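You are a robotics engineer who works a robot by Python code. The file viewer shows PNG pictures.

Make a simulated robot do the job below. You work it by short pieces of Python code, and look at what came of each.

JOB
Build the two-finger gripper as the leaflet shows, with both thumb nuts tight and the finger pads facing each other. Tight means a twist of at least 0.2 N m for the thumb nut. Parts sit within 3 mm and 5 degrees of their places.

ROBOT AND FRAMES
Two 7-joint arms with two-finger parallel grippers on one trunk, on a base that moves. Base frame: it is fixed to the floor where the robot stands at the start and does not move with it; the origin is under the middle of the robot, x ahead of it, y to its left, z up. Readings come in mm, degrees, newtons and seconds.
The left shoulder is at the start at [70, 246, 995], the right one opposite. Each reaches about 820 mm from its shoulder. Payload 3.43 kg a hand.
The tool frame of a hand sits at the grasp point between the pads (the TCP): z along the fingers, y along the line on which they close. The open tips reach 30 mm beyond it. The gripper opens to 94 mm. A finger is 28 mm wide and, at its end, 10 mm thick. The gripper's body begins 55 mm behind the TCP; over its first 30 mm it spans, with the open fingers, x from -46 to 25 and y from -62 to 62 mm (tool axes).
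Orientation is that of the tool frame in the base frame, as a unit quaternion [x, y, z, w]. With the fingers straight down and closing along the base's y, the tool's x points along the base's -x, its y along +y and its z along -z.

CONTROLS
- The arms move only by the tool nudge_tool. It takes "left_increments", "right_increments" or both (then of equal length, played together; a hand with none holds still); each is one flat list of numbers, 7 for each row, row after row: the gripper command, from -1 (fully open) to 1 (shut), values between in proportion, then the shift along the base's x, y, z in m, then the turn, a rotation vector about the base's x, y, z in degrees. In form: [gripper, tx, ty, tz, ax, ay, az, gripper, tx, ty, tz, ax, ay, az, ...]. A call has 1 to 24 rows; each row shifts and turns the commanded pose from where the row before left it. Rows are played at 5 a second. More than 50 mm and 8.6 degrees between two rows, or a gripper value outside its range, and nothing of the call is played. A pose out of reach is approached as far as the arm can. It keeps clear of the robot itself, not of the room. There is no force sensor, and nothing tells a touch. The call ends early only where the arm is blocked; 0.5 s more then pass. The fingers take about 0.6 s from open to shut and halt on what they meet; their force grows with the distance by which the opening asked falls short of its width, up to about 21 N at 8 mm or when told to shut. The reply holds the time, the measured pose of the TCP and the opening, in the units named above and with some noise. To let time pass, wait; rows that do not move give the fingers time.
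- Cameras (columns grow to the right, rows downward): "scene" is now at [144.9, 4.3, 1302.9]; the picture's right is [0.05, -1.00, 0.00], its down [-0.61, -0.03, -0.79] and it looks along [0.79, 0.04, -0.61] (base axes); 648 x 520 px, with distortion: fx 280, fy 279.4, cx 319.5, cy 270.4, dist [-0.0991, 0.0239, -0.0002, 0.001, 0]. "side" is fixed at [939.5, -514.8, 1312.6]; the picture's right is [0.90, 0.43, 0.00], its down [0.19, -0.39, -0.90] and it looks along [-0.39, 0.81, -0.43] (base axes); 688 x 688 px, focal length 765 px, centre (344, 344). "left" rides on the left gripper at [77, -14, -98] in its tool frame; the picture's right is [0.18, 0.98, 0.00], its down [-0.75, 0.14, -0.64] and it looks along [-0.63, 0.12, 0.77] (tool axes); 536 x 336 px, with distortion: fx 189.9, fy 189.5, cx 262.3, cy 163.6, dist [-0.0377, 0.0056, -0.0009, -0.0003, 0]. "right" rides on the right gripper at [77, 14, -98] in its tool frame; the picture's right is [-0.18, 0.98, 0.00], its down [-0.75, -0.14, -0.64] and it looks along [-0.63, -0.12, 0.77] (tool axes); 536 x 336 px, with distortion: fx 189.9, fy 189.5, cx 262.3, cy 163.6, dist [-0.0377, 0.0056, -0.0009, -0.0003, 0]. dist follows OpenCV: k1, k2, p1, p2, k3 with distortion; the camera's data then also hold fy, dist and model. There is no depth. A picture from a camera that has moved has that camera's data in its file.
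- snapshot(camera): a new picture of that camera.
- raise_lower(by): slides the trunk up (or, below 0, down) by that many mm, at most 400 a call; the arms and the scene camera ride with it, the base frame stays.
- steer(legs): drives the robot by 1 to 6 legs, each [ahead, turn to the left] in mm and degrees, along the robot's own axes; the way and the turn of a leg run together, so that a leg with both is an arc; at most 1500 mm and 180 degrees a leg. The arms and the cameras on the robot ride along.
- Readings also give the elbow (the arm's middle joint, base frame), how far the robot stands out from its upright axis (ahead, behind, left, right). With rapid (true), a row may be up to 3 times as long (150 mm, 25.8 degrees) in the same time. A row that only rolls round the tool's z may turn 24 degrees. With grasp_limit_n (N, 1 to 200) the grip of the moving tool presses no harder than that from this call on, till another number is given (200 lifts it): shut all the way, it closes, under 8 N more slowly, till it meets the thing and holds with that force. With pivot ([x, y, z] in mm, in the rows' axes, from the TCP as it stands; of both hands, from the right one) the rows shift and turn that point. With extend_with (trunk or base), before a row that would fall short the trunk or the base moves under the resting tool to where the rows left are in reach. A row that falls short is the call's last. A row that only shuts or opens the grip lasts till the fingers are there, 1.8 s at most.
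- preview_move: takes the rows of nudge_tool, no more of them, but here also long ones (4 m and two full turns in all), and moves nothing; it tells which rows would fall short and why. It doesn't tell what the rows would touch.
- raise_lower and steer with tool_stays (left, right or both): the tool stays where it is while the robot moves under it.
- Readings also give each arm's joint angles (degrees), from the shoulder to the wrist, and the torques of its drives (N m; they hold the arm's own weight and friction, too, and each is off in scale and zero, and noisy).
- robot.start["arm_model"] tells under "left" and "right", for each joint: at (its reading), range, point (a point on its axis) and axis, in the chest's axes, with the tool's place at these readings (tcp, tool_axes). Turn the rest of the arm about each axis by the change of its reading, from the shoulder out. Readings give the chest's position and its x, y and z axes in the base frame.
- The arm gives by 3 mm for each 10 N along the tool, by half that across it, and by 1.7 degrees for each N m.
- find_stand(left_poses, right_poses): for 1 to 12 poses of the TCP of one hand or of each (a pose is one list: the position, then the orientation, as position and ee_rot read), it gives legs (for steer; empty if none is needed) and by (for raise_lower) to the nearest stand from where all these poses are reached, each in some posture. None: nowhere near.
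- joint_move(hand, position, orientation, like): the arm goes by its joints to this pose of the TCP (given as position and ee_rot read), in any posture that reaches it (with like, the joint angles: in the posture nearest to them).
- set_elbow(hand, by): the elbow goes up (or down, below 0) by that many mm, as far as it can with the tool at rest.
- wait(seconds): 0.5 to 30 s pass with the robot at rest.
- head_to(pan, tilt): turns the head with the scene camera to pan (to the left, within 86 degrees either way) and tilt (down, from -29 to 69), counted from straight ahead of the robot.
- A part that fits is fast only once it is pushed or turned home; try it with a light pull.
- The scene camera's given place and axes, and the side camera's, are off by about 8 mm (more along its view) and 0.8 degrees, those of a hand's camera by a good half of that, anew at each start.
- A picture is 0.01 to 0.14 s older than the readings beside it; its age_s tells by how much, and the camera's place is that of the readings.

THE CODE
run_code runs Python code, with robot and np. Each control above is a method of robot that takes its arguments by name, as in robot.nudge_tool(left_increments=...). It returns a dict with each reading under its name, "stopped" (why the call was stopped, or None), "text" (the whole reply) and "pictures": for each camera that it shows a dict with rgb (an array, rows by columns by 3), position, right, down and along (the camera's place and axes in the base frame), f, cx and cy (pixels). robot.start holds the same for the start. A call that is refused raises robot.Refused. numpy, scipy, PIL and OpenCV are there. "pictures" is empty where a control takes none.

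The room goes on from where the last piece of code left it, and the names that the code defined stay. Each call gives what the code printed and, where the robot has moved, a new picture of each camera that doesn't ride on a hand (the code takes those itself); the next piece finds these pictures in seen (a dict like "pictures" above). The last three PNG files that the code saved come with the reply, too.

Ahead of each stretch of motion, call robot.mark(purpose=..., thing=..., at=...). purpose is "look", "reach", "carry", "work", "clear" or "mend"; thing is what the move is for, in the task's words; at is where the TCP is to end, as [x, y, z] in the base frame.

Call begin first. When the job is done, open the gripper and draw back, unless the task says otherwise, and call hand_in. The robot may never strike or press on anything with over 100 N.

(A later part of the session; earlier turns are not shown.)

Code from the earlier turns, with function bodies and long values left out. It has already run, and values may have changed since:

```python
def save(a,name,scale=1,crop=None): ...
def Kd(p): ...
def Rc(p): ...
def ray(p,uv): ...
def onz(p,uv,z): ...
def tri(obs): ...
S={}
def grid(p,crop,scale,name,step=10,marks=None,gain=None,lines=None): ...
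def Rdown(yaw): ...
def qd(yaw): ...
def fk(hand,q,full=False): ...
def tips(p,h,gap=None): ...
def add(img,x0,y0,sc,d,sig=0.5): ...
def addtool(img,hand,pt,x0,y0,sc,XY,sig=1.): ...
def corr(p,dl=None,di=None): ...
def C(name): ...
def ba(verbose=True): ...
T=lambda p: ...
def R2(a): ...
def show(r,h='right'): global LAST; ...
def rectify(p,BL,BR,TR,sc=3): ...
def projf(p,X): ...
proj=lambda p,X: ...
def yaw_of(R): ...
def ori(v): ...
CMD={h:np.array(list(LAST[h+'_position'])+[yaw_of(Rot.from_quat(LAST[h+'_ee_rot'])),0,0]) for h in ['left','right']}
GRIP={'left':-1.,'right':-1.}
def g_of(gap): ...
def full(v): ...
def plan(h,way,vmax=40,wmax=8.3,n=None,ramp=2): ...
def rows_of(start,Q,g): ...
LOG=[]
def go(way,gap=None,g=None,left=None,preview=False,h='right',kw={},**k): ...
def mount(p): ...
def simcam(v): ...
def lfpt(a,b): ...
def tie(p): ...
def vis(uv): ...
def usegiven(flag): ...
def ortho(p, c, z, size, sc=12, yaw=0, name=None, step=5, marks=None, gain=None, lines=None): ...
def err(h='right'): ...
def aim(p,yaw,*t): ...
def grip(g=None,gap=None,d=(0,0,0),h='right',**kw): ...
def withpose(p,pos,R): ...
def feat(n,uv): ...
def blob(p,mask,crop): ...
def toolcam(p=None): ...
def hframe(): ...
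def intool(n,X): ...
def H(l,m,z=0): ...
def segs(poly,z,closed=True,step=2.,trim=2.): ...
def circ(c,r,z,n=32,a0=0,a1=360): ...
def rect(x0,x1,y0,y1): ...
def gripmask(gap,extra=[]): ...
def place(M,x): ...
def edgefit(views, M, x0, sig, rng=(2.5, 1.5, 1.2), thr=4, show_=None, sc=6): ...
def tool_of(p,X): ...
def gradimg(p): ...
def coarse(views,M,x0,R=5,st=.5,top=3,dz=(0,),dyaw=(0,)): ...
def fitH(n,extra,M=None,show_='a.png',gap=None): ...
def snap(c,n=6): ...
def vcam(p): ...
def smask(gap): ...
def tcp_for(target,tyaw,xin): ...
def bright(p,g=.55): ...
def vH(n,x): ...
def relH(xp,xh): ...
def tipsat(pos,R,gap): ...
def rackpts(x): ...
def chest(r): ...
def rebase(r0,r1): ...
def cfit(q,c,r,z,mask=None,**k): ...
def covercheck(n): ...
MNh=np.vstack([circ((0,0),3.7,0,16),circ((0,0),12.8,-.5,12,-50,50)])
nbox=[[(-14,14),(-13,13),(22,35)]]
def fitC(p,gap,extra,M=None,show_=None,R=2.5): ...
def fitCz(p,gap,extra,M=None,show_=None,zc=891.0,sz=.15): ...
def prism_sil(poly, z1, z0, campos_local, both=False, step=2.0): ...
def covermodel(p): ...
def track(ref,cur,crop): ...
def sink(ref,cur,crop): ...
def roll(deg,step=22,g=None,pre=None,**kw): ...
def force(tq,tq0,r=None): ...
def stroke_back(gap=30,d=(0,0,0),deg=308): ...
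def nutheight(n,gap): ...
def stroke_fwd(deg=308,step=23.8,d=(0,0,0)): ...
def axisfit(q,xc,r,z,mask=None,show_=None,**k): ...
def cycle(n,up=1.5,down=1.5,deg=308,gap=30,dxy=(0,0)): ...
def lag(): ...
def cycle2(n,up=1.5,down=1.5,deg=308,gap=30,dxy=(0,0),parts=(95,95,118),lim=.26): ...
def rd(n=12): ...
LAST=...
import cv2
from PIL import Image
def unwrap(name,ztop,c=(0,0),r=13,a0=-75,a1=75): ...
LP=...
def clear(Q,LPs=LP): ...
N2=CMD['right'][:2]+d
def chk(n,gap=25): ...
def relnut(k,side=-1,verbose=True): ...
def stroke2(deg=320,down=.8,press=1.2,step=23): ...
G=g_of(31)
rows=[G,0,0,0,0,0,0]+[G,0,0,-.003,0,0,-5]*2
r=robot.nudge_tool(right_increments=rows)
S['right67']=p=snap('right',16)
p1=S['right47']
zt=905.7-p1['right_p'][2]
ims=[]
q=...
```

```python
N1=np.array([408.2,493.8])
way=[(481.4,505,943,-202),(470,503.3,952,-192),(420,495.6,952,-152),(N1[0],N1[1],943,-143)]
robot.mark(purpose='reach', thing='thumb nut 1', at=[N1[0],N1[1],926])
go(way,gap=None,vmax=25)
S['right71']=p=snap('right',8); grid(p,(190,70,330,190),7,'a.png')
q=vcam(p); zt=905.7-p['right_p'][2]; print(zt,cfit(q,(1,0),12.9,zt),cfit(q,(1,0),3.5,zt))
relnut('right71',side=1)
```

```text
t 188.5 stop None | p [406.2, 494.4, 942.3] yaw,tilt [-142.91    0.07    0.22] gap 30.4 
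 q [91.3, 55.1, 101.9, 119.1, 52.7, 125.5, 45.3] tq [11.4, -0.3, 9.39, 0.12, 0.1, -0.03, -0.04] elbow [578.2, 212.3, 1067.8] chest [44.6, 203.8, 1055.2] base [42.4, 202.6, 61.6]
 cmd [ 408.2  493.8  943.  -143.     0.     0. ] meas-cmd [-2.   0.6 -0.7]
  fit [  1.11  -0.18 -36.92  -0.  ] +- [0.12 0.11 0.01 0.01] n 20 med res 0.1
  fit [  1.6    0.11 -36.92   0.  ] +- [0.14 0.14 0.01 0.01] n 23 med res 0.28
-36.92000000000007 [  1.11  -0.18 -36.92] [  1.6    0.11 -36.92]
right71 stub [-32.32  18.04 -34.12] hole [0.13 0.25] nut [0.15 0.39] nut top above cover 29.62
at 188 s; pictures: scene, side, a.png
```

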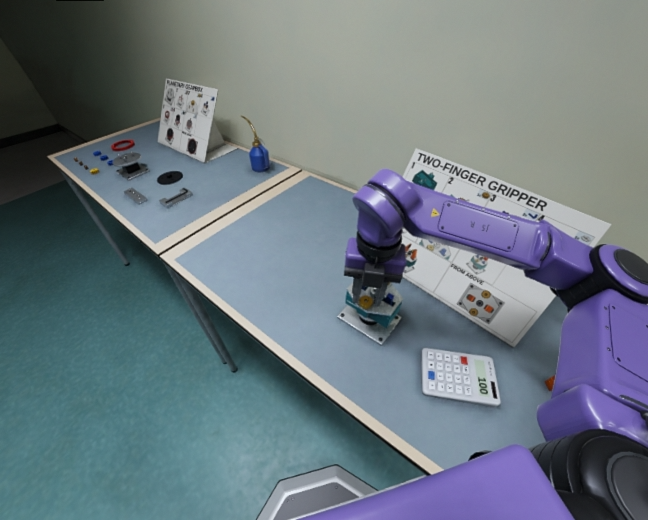

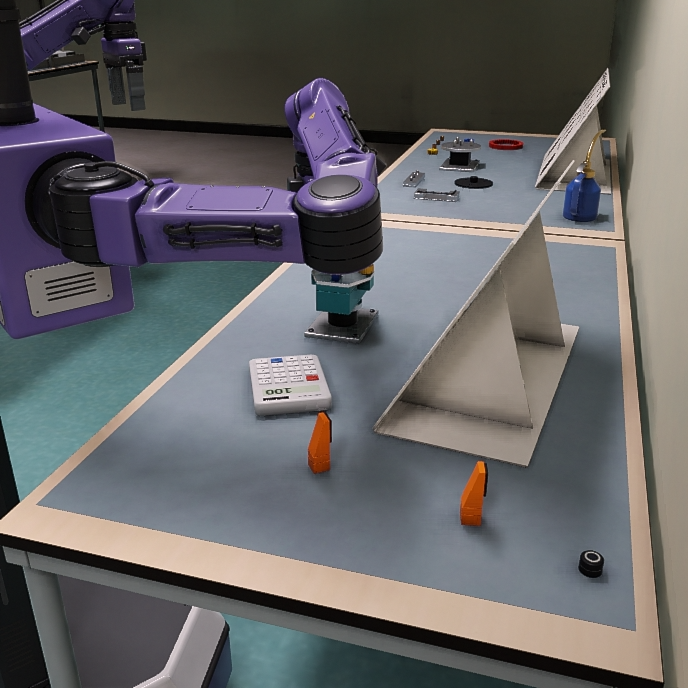

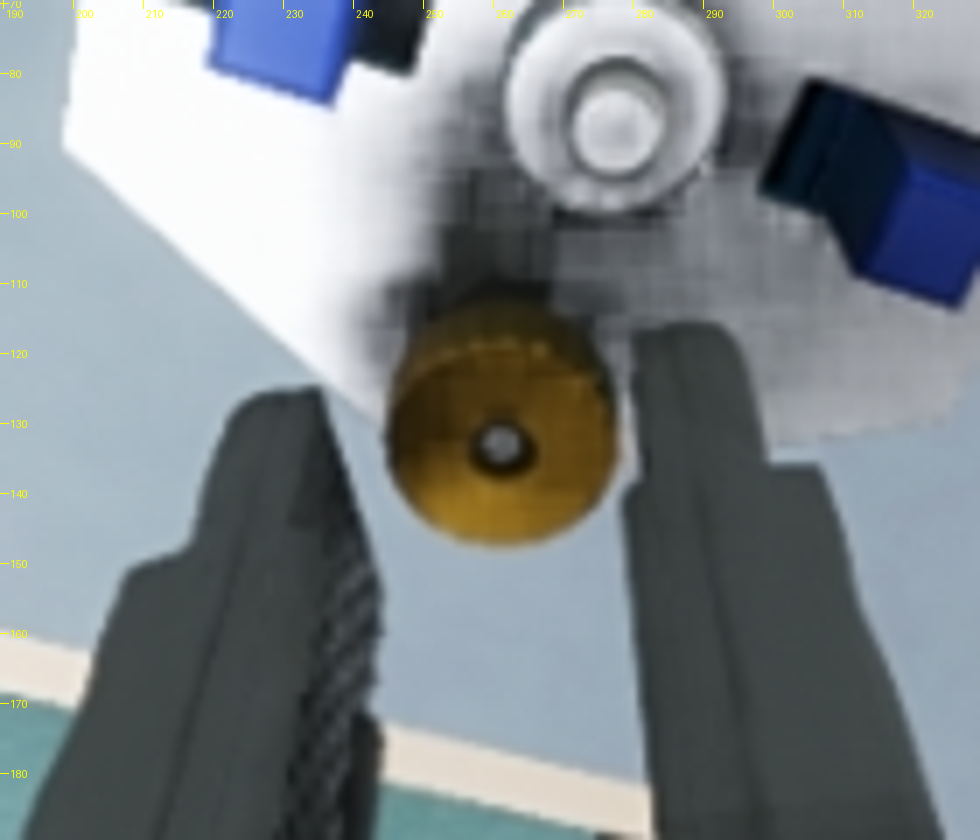

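```python
go([(N1[0],N1[1],926.3,-143)],vmax=12); print('free lag',lag())
robot.mark(purpose='work', thing='thumb nut 1', at=[N1[0],N1[1],926.3])
stroke2(deg=30,down=0,press=0,step=10); S['right72']=snap('right',24)
roll(-7,step=7); print('t7',LAST['right_joint torques'][6],'lag',lag()); S['right73']=snap('right',24)
def knurl(ks):
    ims=[]
    for k in ks:
        q=vcam(S[k]); a=edgefit([(q,None)],MNh,[1.5,-.2,-19.8,0],[2,2,.01,.01],rng=(2,1.5,1.2))
        u=unwrap(k,-19,c=a[:2]); u=u/np.percentile(u[50:100,100:500,0],90)*150; ims.append(np.clip(u,0,255))
        L=u[...,0]+u[...,1]; hp=L-cv2.GaussianBlur(L,(0,0),sigmaX=25,sigmaY=.1); ims.append(np.repeat(np.clip(128+hp*6,0,255)[...,None],3,2))
    Image.fromarray(np.vstack(ims).astype(np.uint8)).resize((1200,508*len(ks))).save('a.png')
knurl(['right72','right73']); grid(S['right73'],(190,80,330,200),7,'b.png')
```

```text
t 189.6 stop None | p [406.4, 494.6, 925.7] yaw,tilt [-143.02    0.07    0.22] gap 30.4 
 q [89.1, 55.4, 101.3, 119.7, 52.0, 123.1, 46.7] tq [11.27, 0.18, 9.51, 0.65, -0.01, 0.06, 0.1] elbow [577.4, 208.4, 1056.4] chest [44.6, 203.7, 1055.2] base [42.4, 202.6, 61.6]
 cmd [ 408.2  493.8  926.3 -143.     0.     0. ] meas-cmd [-1.8  0.8 -0.6]
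free lag -0.021485316727336112
t 191.2 stop None | p [407.8, 494.1, 926.1] yaw,tilt [-172.55    0.25    0.33] gap 25.2 
 q [85.6, 54.9, 105.7, 119.6, 48.8, 126.7, 74.2] tq [12.12, -1.64, 9.85, -0.1, -0.19, -0.24, 0.45] elbow [580.1, 210.8, 1045.9] chest [45.5, 203.8, 1052.7] base [42.3, 202.6, 61.6]
 cmd [ 408.2  493.8  926.3 -173.     0.     0. ] meas-cmd [-0.4  0.3 -0.2] t7 0.45 lag 0.45
t 191.9 stop None | p [408.0, 494.1, 926.1] yaw,tilt [-179.89    0.      0.11] gap 25.3 
 q [85.1, 54.6, 106.2, 119.4, 48.0, 127.7, 81.0] tq [11.95, -2.19, 10.33, 0.19, -0.35, -0.65, 0.26] elbow [578.6, 214.3, 1043.3] chest [45.6, 203.5, 1052.7] base [42.3, 202.6, 61.6]
 cmd [ 408.2  493.8  926.3 -180.     0.     0. ] meas-cmd [-0.2  0.3 -0.2]
t7 0.26 lag 0.1145914062377642
  fit [  1.89  -0.32 -19.8    0.  ] +- [0.1  0.1  0.01 0.01] n 28 med res 0.15
  fit [  2.23  -0.3  -19.8    0.  ] +- [0.11 0.11 0.01 0.01] n 28 med res 0.19
at 192 s; pictures: scene, side, a.png, b.png
```

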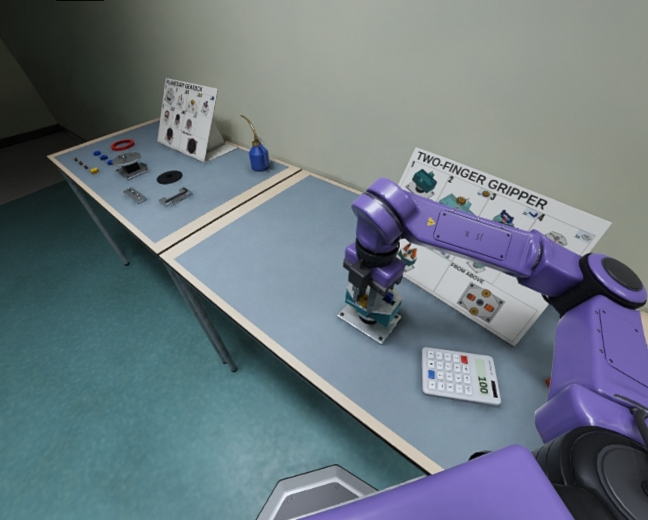

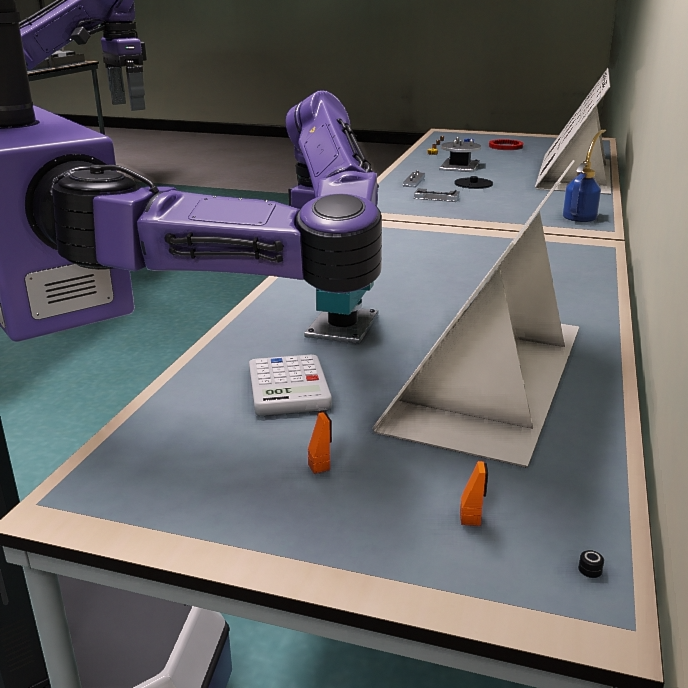

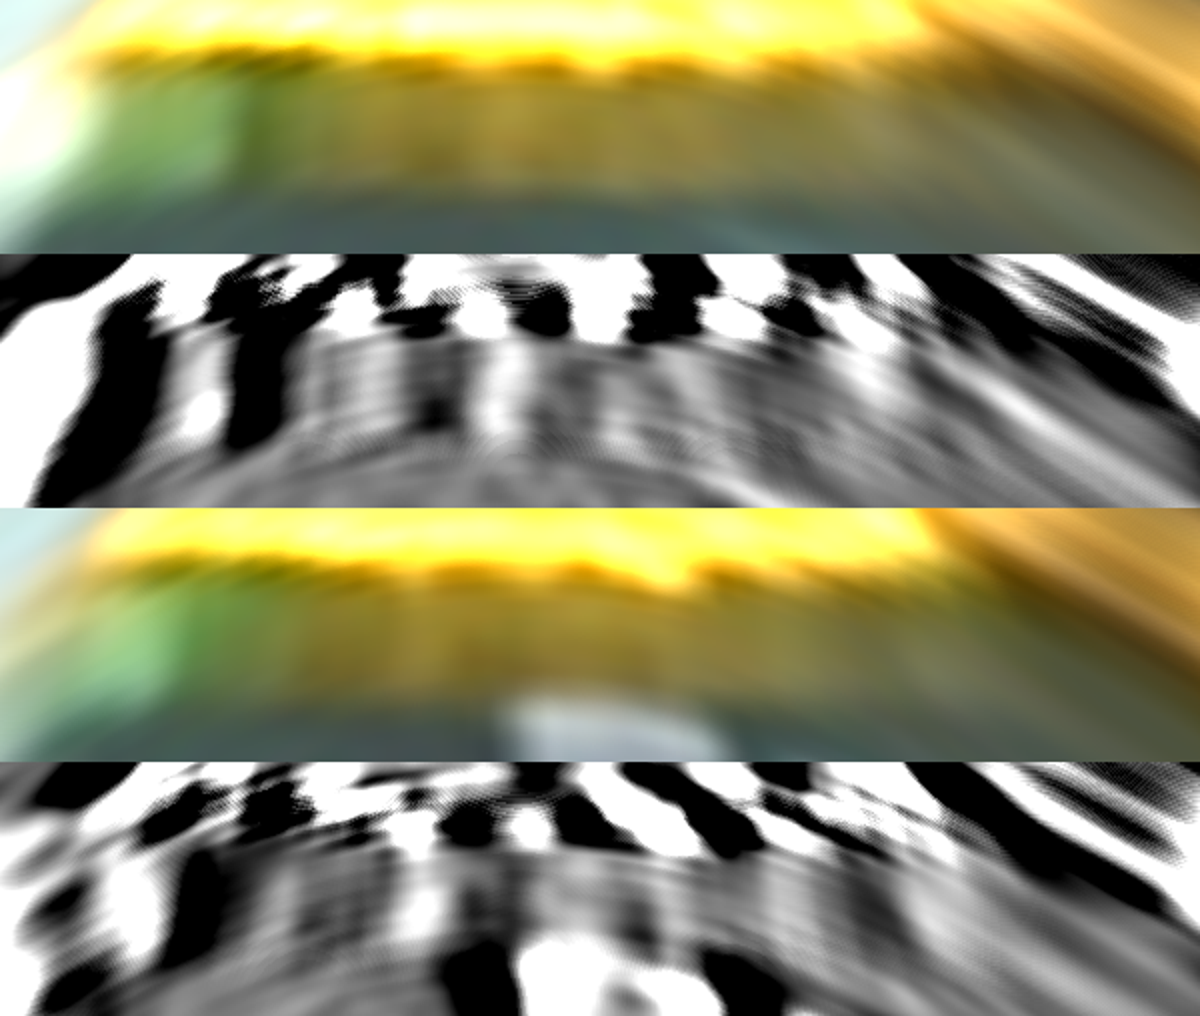

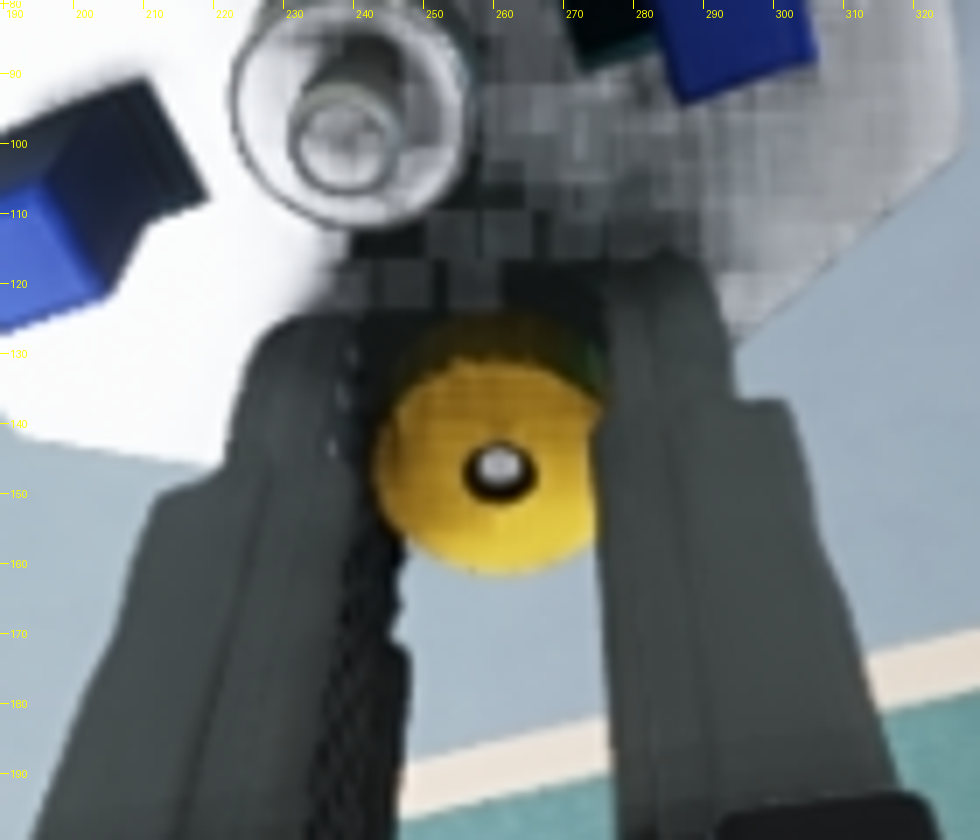

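```python
c=C('side52')
for nm,uv in [('plate front right',(375,430)),('plate rear right',(528,465)),('plate rear left',(579,326)),('gusset front',(398,417)),('gusset rear',(531,427))]: print(nm,onz(c,uv,801).round())
g0=onz(c,(398,417),801); g1=onz(c,(531,427),801)
# apex of the gusset: on the vertical plane through g0,g1
o=c['position']; v=onz(c,(503,268),900)-o; nrm=np.cross(g1-g0,[0,0,1]); ap=o+v*((g0-o)@nrm)/(v@nrm); print('apex',ap.round())
LP=np.vstack([LP[:31*43],[g0+(ap-g0)*s+(g1-g0)*(1-s)*u for s in np.linspace(0,1,20) for u in np.linspace(0,1,20)]])
CAP=np.array([903.6,91.8])
way=[(408.2,493.8,945,-180),(440,455,975,-172),(535,325,980,-146),(595,170,972,-121),(700,55,945,-101),(820,60,905,-87),(CAP[0]-4,CAP[1]-2,866,-81.3)]
Q=plan('right',way,vmax=44); cl=clear(Q); go(way,gap=34,preview=True,vmax=44)
print(clear([np.r_[CAP,835,-81.3,0,0]]))
```

```text
plate front right [620. 228. 801.]
plate rear right [809. 235. 801.]
plate rear left [792. 655. 801.]
gusset front [634. 269. 801.]
gusset rear [793. 319. 801.]
apex [ 743.  303. 1009.]
min clearance cam,fingers,body,wrist [ 48.  72.  80. 116.] at rows [14  9 10 15]
20 rows: every row is in reach
min clearance cam,fingers,body,wrist [ 85. 120. 101. 135.] at rows [0 0 0 0]
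[[ 85.4  119.61 100.9  135.05]]
at 192 s; pictures: scene, side
```

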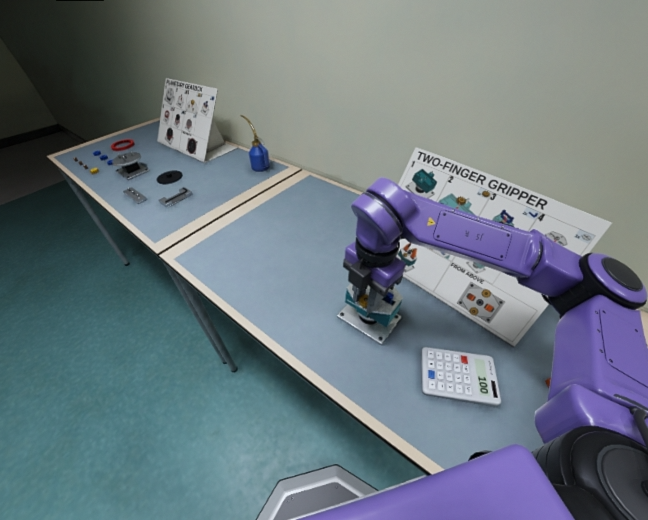

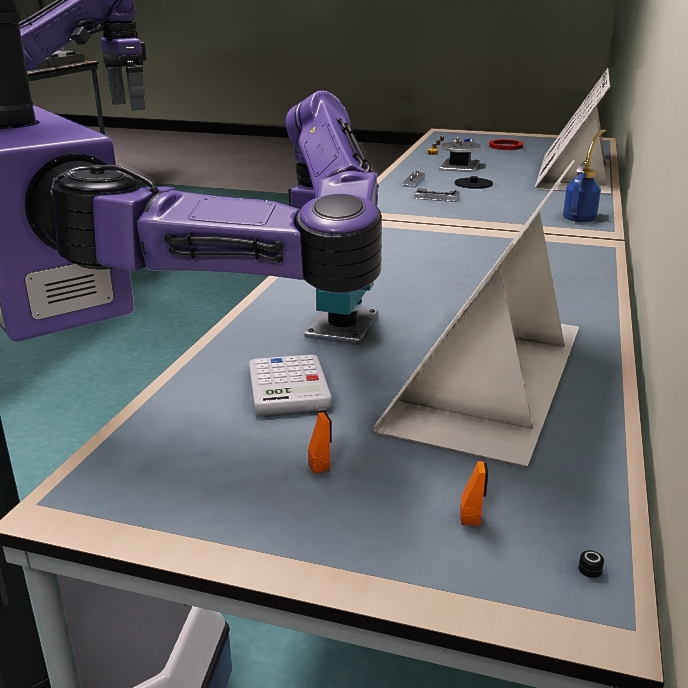

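```python
robot.mark(purpose='clear', thing='thumb nut 1', at=[408.2,493.8,945])
grip(gap=33); print('t7',LAST['right_joint torques'][6],'lag',lag())
robot.mark(purpose='reach', thing='cap', at=[CAP[0],CAP[1],835])
go(way,vmax=44)
S['right74']=p=snap('right',8); S['side74']=snap('side',4)
Image.fromarray(p['rgb']).resize((1072,672),Image.BICUBIC).save('b.png')
q=vcam(p); zt=814.7-p['right_p'][2]; e=R2(81.3)@(CAP-p['right_p'][:2])
ortho(q,(0,0),zt,60,14,0,'a.png',gain=.7)
print(zt,e, cfit(q,e,7.3,zt), cfit(q,e,5.1,zt))
grid(S['side74'],(500,250,688,600),3,'c.png',20)
```

```text
t 192.6 stop None | p [407.8, 495.1, 924.7] yaw,tilt [179.88   0.34   0.34] gap 33.1 
 q [84.7, 54.8, 106.7, 119.5, 48.3, 127.2, 81.3] tq [11.37, 0.3, 9.72, 0.7, 0.08, 0.03, 0.11] elbow [577.4, 213.3, 1041.7] chest [45.4, 204.1, 1052.7] base [42.4, 202.6, 61.7]
 cmd [ 408.2  493.8  926.3 -180.     0.     0. ] meas-cmd [-0.4  1.3 -1.6]
t7 0.11 lag -0.11356019985464627
t 197.2 stop None | p [896.1, 89.5, 865.8] yaw,tilt [-81.15   0.72  -0.14] gap 33.1 
 q [80.2, 88.8, 99.4, 39.9, 54.7, 110.0, -121.5] tq [4.7, 4.05, 6.61, 0.4, 0.08, 0.06, 0.09] elbow [568.3, 44.4, 1055.0] chest [44.6, 203.8, 1059.8] base [42.4, 202.6, 61.6]
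 cmd [899.6  89.8 866.  -81.3   0.    0. ] meas-cmd [-3.5 -0.3 -0.2]
  fit [ -1.28   4.53 -51.02  -0.  ] +- [0.27 0.22 0.01 0.01] n 17 med res 0.42
  fit [ -1.02   4.93 -51.02  -0.  ] +- [0.18 0.15 0.01 0.01] n 16 med res 0.37
-51.01999999999998 [-1.78  5.19] [ -1.28   4.53 -51.02] [ -1.02   4.93 -51.02]
at 197 s; pictures: scene, side, b.png, a.png, c.png
```

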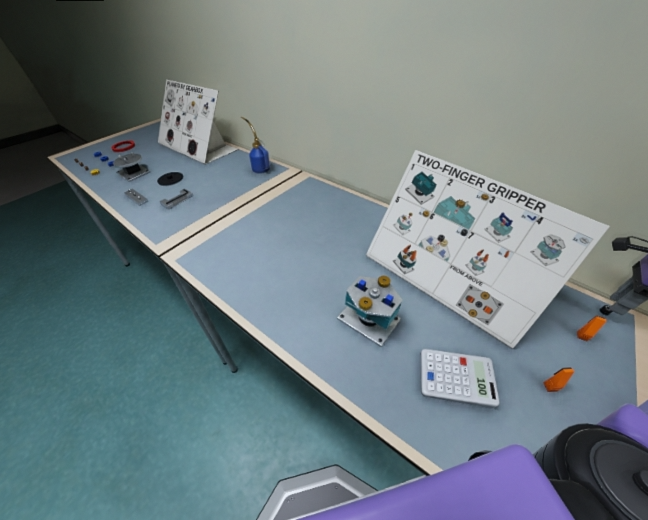

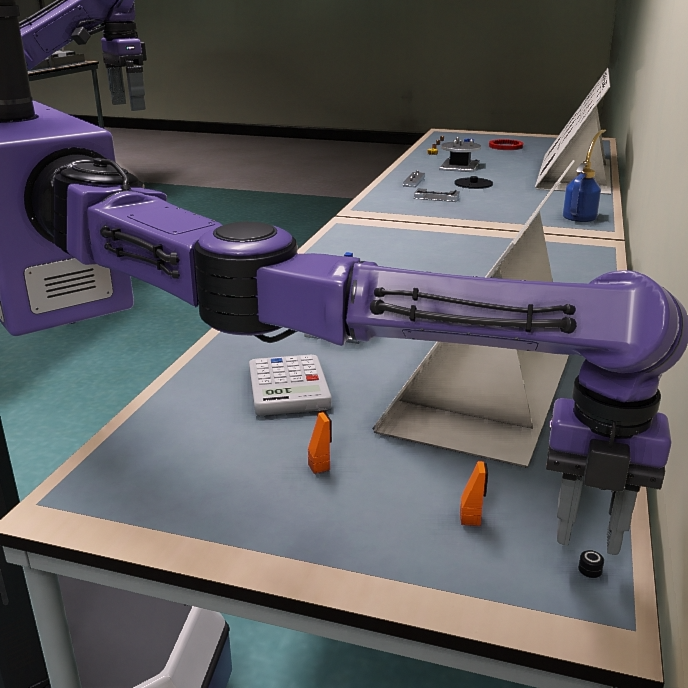

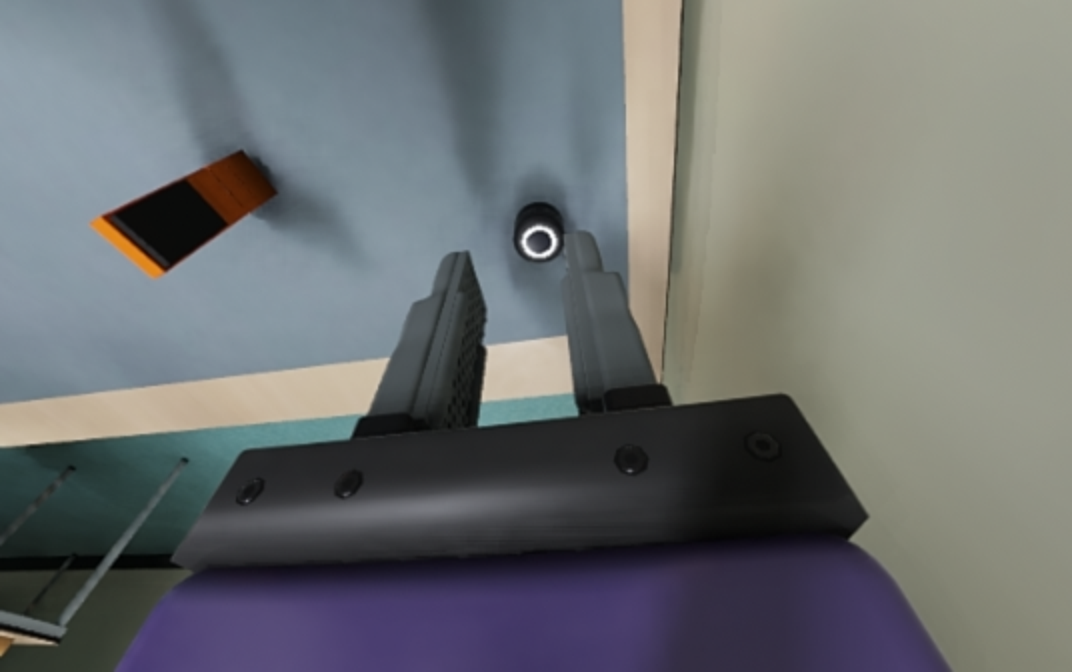

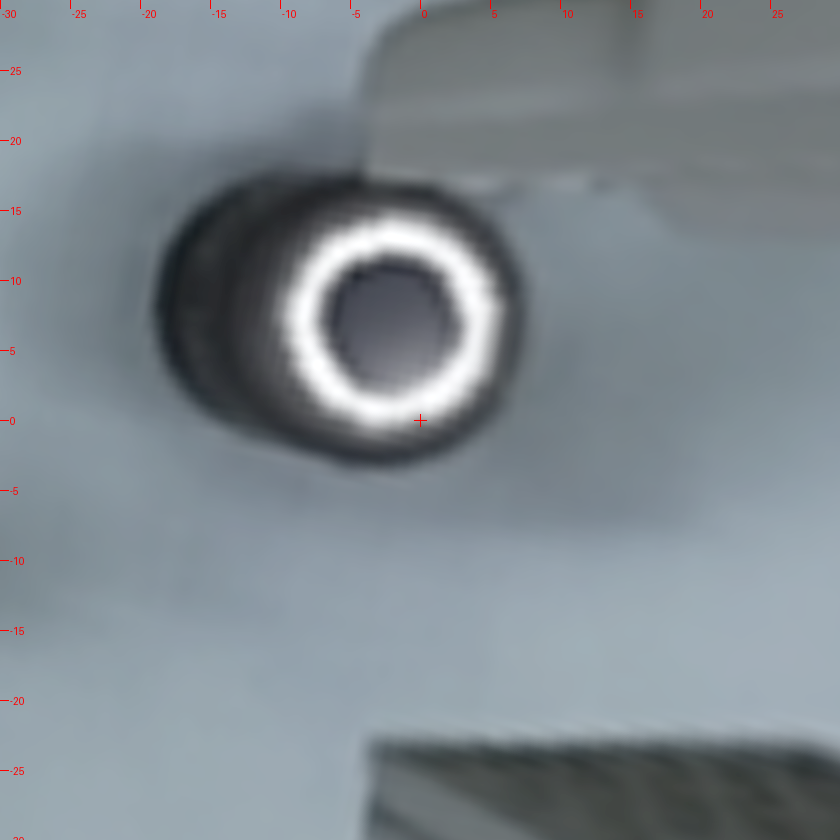

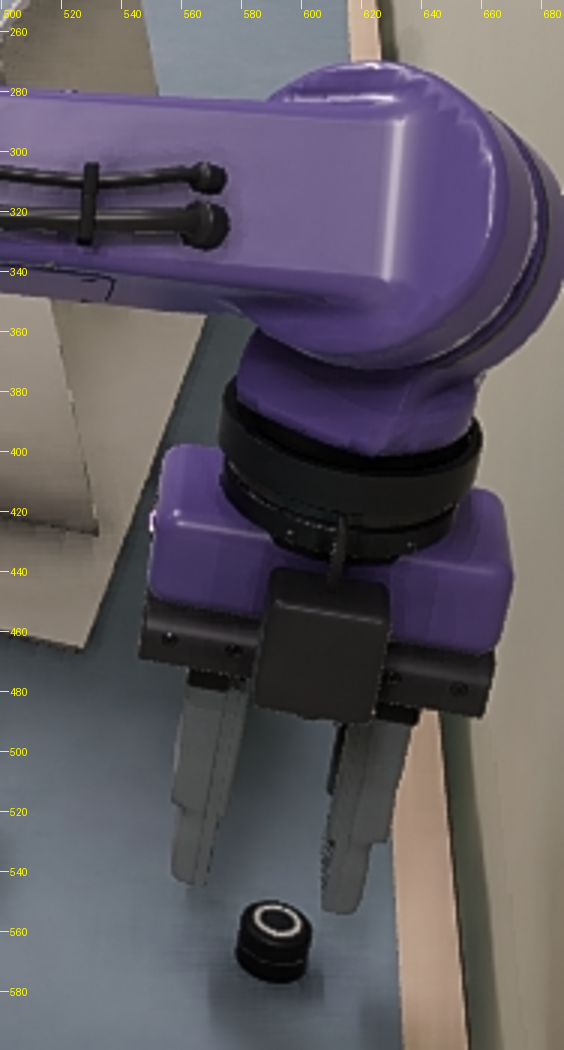

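```python
c=C('side74'); ch=C('right74')
E=[onz(ch,uv,799.3) for uv in [(341.5,3),(338.3,75),(333,180)]]; print('table edge',np.round(E,1))
Mi=[onz(ch,uv,799.3) for uv in [(358,75),(352,150)]]; print('mirror',np.round(Mi,1))
n=np.array([.987,.162]); e0=n@np.array([958.65,112.13]); print('edge n',e0,[round(n@x[:2],1) for x in E],[round(n@x[:2],1) for x in Mi],'cap n',n@CAP)
for nm,uv,zs in [('wrist',(689,330),(1056,1040,1030)),('body',(670.5,440),(950,965)),('plate',(664,470),(930,940))]:
    for z in zs: X=onz(c,uv,z); print(nm,X.round(),round(n@X[:2],1))
print('floor/wall n',[round(n@onz(C('right53'),uv,0)[:2],1) for uv in [(287,165),(287,185),(289.5,165),(289.5,185)]])
print(cfit(q,(-2.1,7),7.4,zt), cfit(q,(-2.1,7),4.8,zt))
print(fk(LAST) if False else '')
```

```text
table edge [[952.9 167.3 799.3]
 [960.  122.8 799.3]
 [979.1   6.7 799.3]]
mirror [[975.6 122.5 799.3]
 [989.8  49.6 799.3]]
edge n 964.35261 [np.float64(967.6), np.float64(967.4), np.float64(967.5)] [np.float64(982.7), np.float64(985.0)] cap n 906.7248
wrist [ 943.  100. 1056.] 947.3
wrist [ 944.  139. 1040.] 954.1
wrist [ 944.  163. 1030.] 958.4
body [948. 106. 950.] 952.5
body [947.  80. 965.] 947.8
plate [947.  88. 930.] 949.3
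plate [947.  72. 940.] 946.4
floor/wall n [np.float64(971.3), np.float64(971.2), np.float64(987.7), np.float64(989.2)]
  fit [ -1.99   6.95 -51.02  -0.  ] +- [0.09 0.1  0.01 0.01] n 24 med res 0.12
  fit [ -2.15   6.98 -51.02  -0.  ] +- [0.19 0.2  0.01 0.01] n 24 med res 0.4
[ -1.99   6.95 -51.02] [ -2.15   6.98 -51.02]
at 197 s; pictures: none, as the robot has not moved
```

```python
d=R2(-81.3)@np.array([-2.0,6.3]); P=CMD['right'][:2]+d
go([(P[0]-1,P[1]-.3,853,-81.3),(P[0],P[1],835,-81.3)],vmax=14)
S['right75']=p=snap('right',8); S['side75']=snap('side',4)
q=vcam(p); zt=814.7-p['right_p'][2]
ortho(q,(0,0),zt,60,14,0,'a.png',gain=.7)
MCAP=np.vstack([circ((0,0),7.4,0,24),circ((0,0),4.8,0,20)])
x=coarse([(q,None)],MCAP,[0,0,zt,0],R=4,top=2); x=edgefit([(q,None)],MCAP,x,[2,2,.01,.01],rng=(1.2,1)); print(zt,x)
grid(S['side75'],(500,280,688,610),3,'c.png',20)
```

```text
t 198.5 stop None | p [905.5, 93.7, 833.5] yaw,tilt [-81.24   0.63  -0.21] gap 33.1 
 q [76.3, 84.3, 96.9, 32.6, 62.4, 103.7, -121.4] tq [5.15, 5.91, 5.81, 0.17, 0.1, 0.07, 0.13] elbow [574.0, 67.5, 1050.2] chest [44.9, 203.9, 1059.8] base [42.4, 202.6, 61.6]
 cmd [905.52  92.73 835.   -81.3    0.     0.  ] meas-cmd [-0.02  0.97 -1.5 ]
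  coarse [(6.43, [1.0, -3.0, -19.8, 0.0]), (5.74, [-0.5, -2.0, -19.8, 0.0])]
  fit [  1.    -2.84 -19.76   0.  ] +- [0.08 0.08 0.01 0.01] n 27 med res 0.1
-19.760000000000105 [  1.    -2.84 -19.76   0.  ]
at 198 s; pictures: scene, side, a.png, c.png
```

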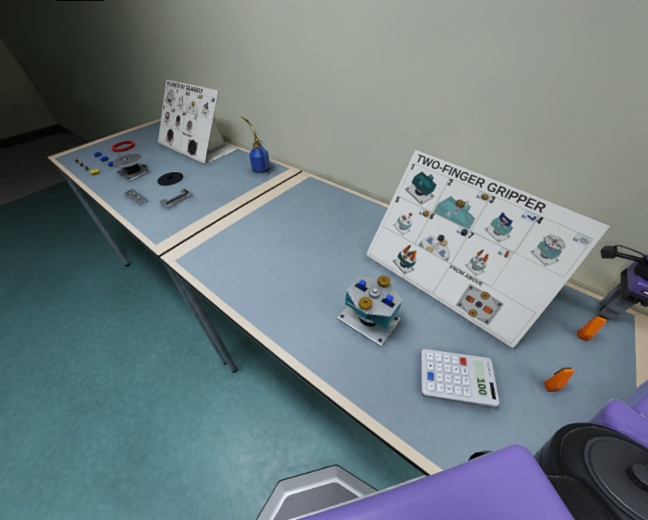

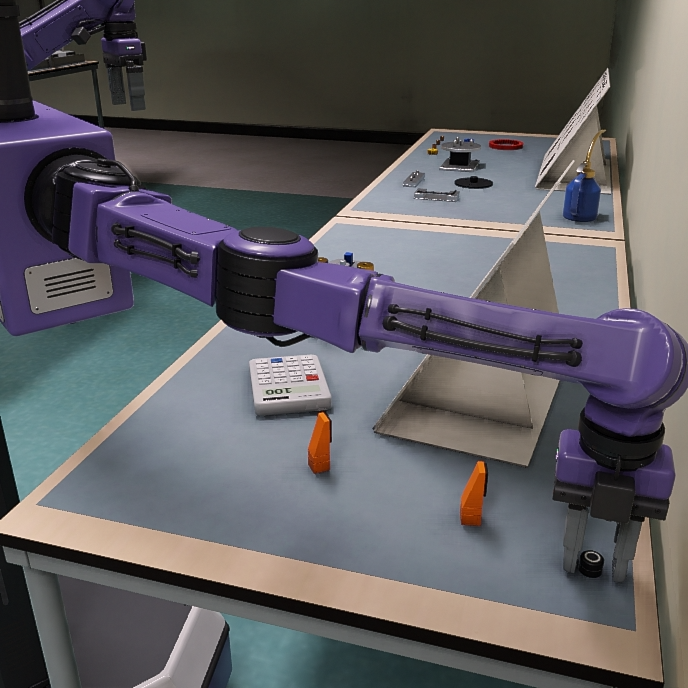

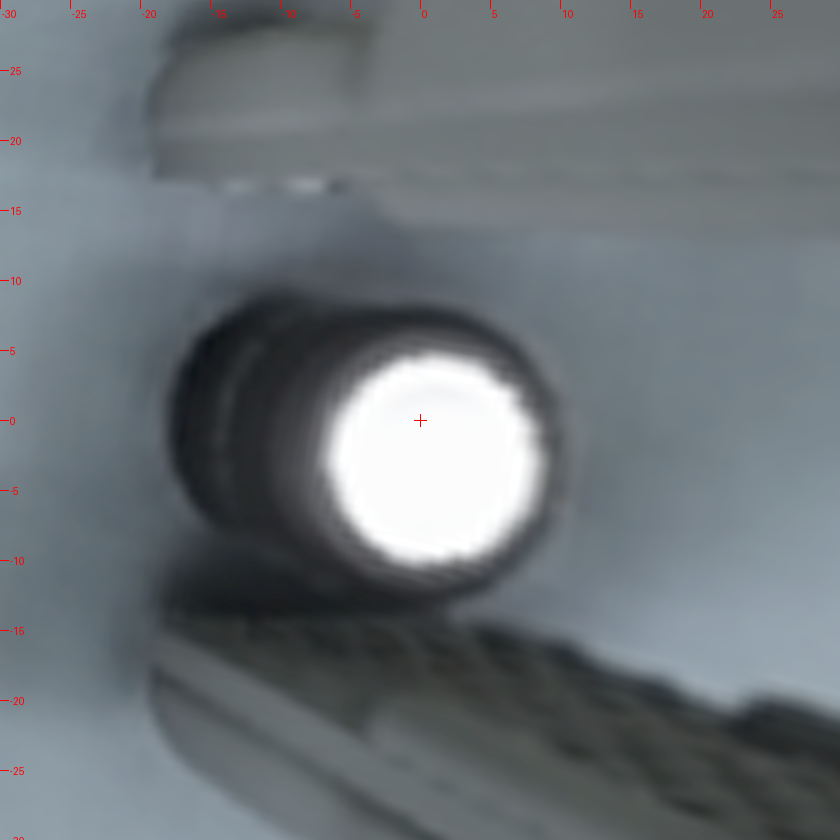

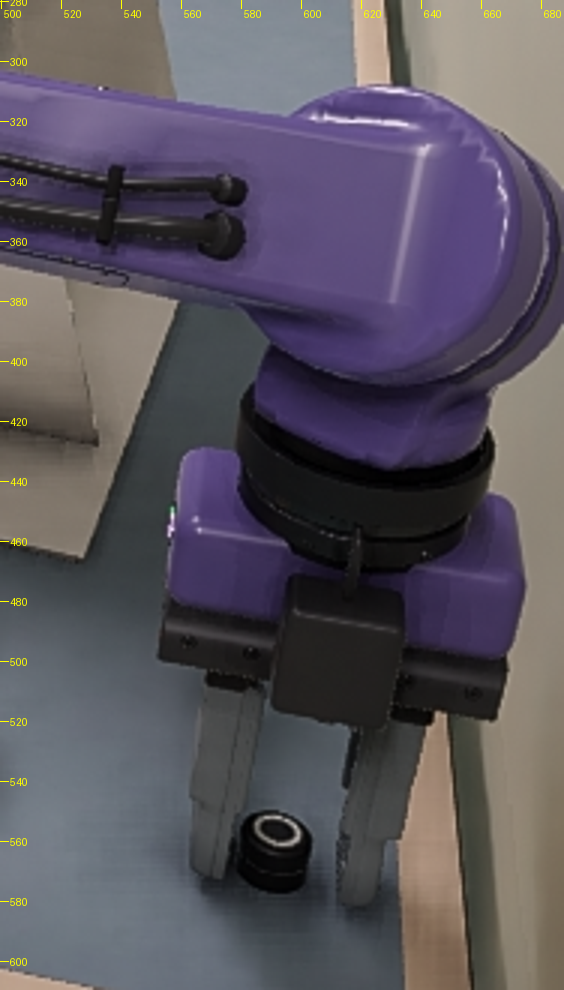

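```python
d=R2(-81.3)@np.array([.6,-2.6])
grip(g=1,d=(d[0],d[1],.8))
S['right76']=p=snap('right',8); S['side76']=snap('side',4)
q=vcam(p); zt=814.7-p['right_p'][2]
ortho(q,(0,0),zt,60,14,0,'a.png',gain=.7)
MCAP1=circ((0,0),7.4,0,24)
x=coarse([(q,None)],MCAP1,[0,0,zt,0],R=3,top=2); xcap=edgefit([(q,None)],MCAP1,x,[2,2,.01,.01],rng=(1.2,1)); print(zt,xcap)
grid(S['side76'],(550,520,650,600),9,'c.png',10)
```

```text
t 199.1 stop None | p [901.3, 91.9, 834.1] yaw,tilt [-81.24   0.63  -0.21] gap 21.1 
 q [76.1, 85.8, 96.7, 35.2, 62.8, 103.5, -120.3] tq [5.22, 5.33, 6.15, -0.29, 0.01, 0.19, -0.03] elbow [572.2, 55.6, 1052.4] chest [44.7, 203.7, 1059.8] base [42.4, 202.6, 61.6]
 cmd [903.05  91.74 835.8  -81.3    0.     0.  ] meas-cmd [-1.75  0.16 -1.7 ]
  coarse [(10.63, [1.5, -0.5, -20.5, 0.0]), (7.25, [0.0, 0.5, -20.5, 0.0])]
  fit [  1.65  -0.44 -20.52   0.  ] +- [0.09 0.09 0.01 0.01] n 24 med res 0.11
-20.520000000000095 [  1.65  -0.44 -20.52   0.  ]
at 199 s; pictures: scene, side, a.png, c.png
```

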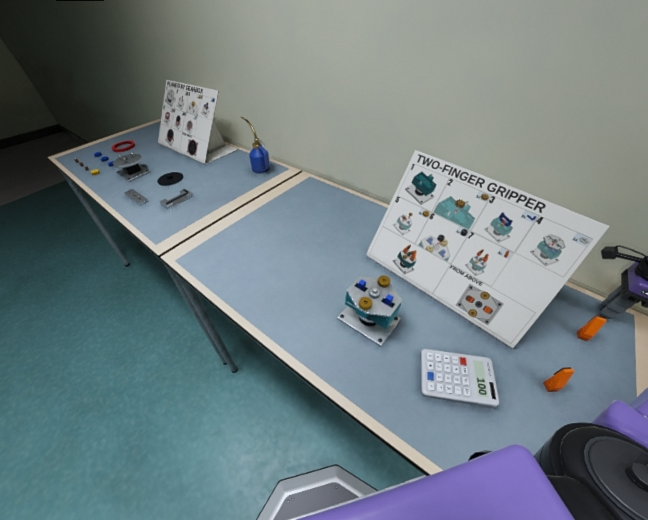

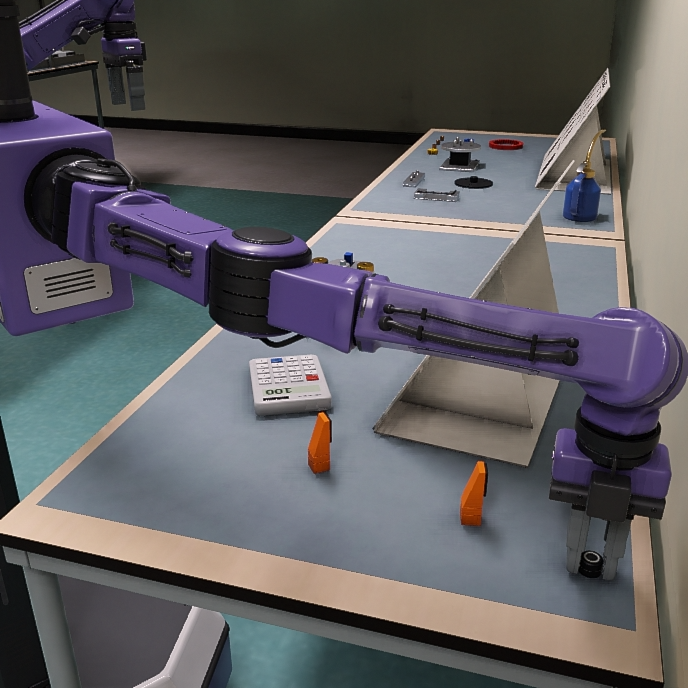

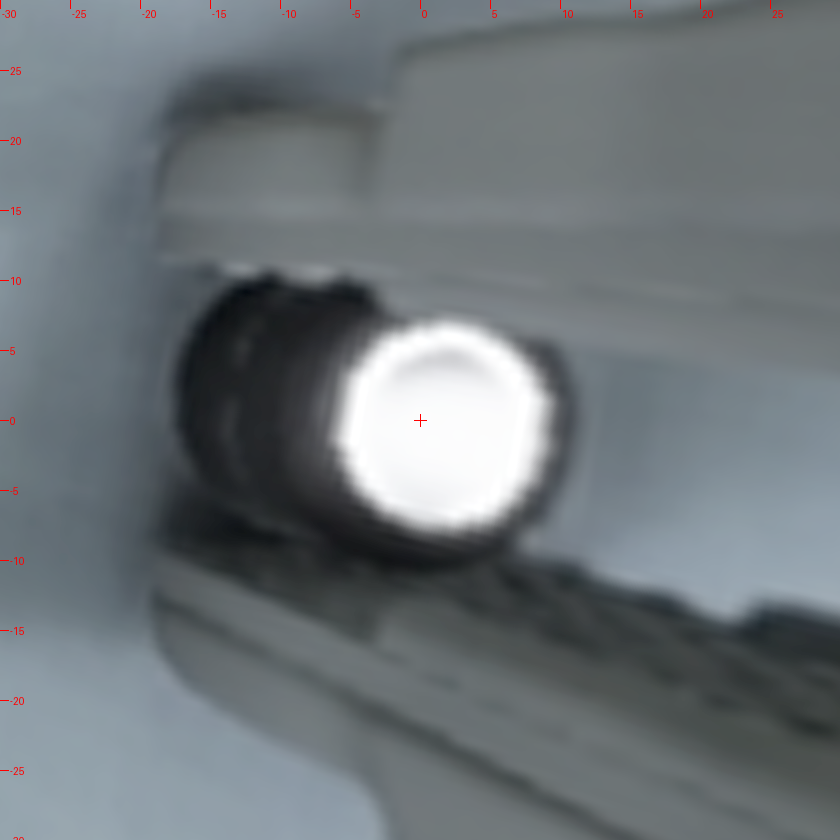

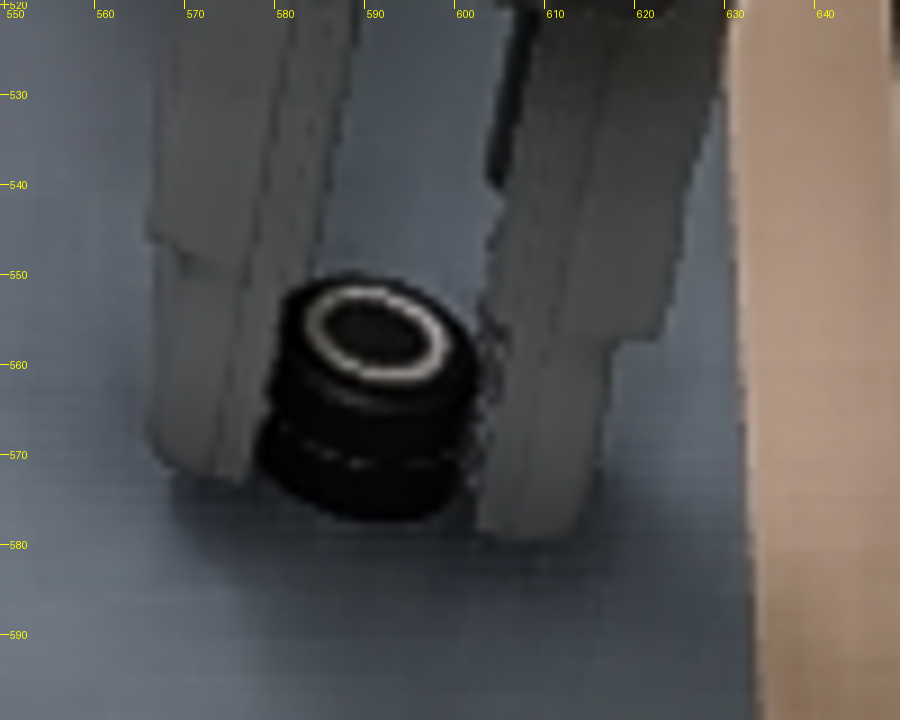

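```python
xcap=np.array([.95,-.25,-19.4,0])
# housing centre in command coordinates = midway between the two studs as worked
HCc=(N1+N2)/2; P=HCc-R2(-81.3)@xcap[:2]; print(HCc,P)
way=[(898,90,862,-81.3),(830,58,912,-81.3),(700,50,955,-81.3),(592,170,978,-81.3),(520,345,982,-81.3),(P[0],P[1],976,-81.3)]
Q=plan('right',way,vmax=45); clear(Q); r=go(way,preview=True,vmax=45)
if 'every row' in r['text']:
    robot.mark(purpose='carry', thing='cap', at=[P[0],P[1],937])
    go(way,vmax=45); S['right77']=p=snap('right',8); S['side77']=snap('side',4)
    grid(p,(180,30,340,190),6,'a.png')
    q=vcam(p); print(edgefit([(q,None)],MCAP1,xcap,[2,2,.01,.01],rng=(1.2,1)))
    xc=fitCz(p,21,nbox,covermodel(p),sz=2); print('expected z',891.1-p['right_p'][2])
    print(cfit(q,xc[:2],4.8,xc[2]+17.4)); ortho(q,(0,0),xc[2]+17.4,40,20,0,'b.png',marks=[xc[:2]])
```

```text
[444.8  499.39] [444.9  500.37]
min clearance cam,fingers,body,wrist [ 49.  77.  85. 121.] at rows [4 9 9 3]
19 rows: every row is in reach
t 203.5 stop None | p [444.2, 499.9, 974.9] yaw,tilt [-81.24   0.15  -0.17] gap 21.1 
 q [90.5, 55.8, 106.8, 113.1, 47.9, 133.8, -28.2] tq [12.1, -0.31, 9.81, 0.02, 0.11, 0.02, 0.14] elbow [579.6, 208.8, 1073.2] chest [44.3, 204.8, 1058.7] base [42.4, 202.6, 61.6]
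 cmd [444.9  500.37 976.   -81.3    0.     0.  ] meas-cmd [-0.7  -0.47 -1.1 ]
  fit [  0.84  -0.33 -19.4    0.  ] +- [0.11 0.13 0.01 0.01] n 24 med res 0.25
[  0.84  -0.33 -19.4    0.  ]
  coarse [(7.03, [1.1, 0.1, -84.5, 180.0]), (5.16, [0.1, 1.6, -84.5, 180.0])]
  fit [  1.06  -0.03 -86.04 179.83] +- [0.05 0.06 0.36 0.13] n 96 med res 0.11
expected z -84.44000000000005
  fit [  1.97   0.68 -68.64   0.  ] +- [0.16 0.15 0.01 0.01] n 19 med res 0.22
[  1.97   0.68 -68.64]
at 203 s; pictures: scene, side, a.png, b.png
```

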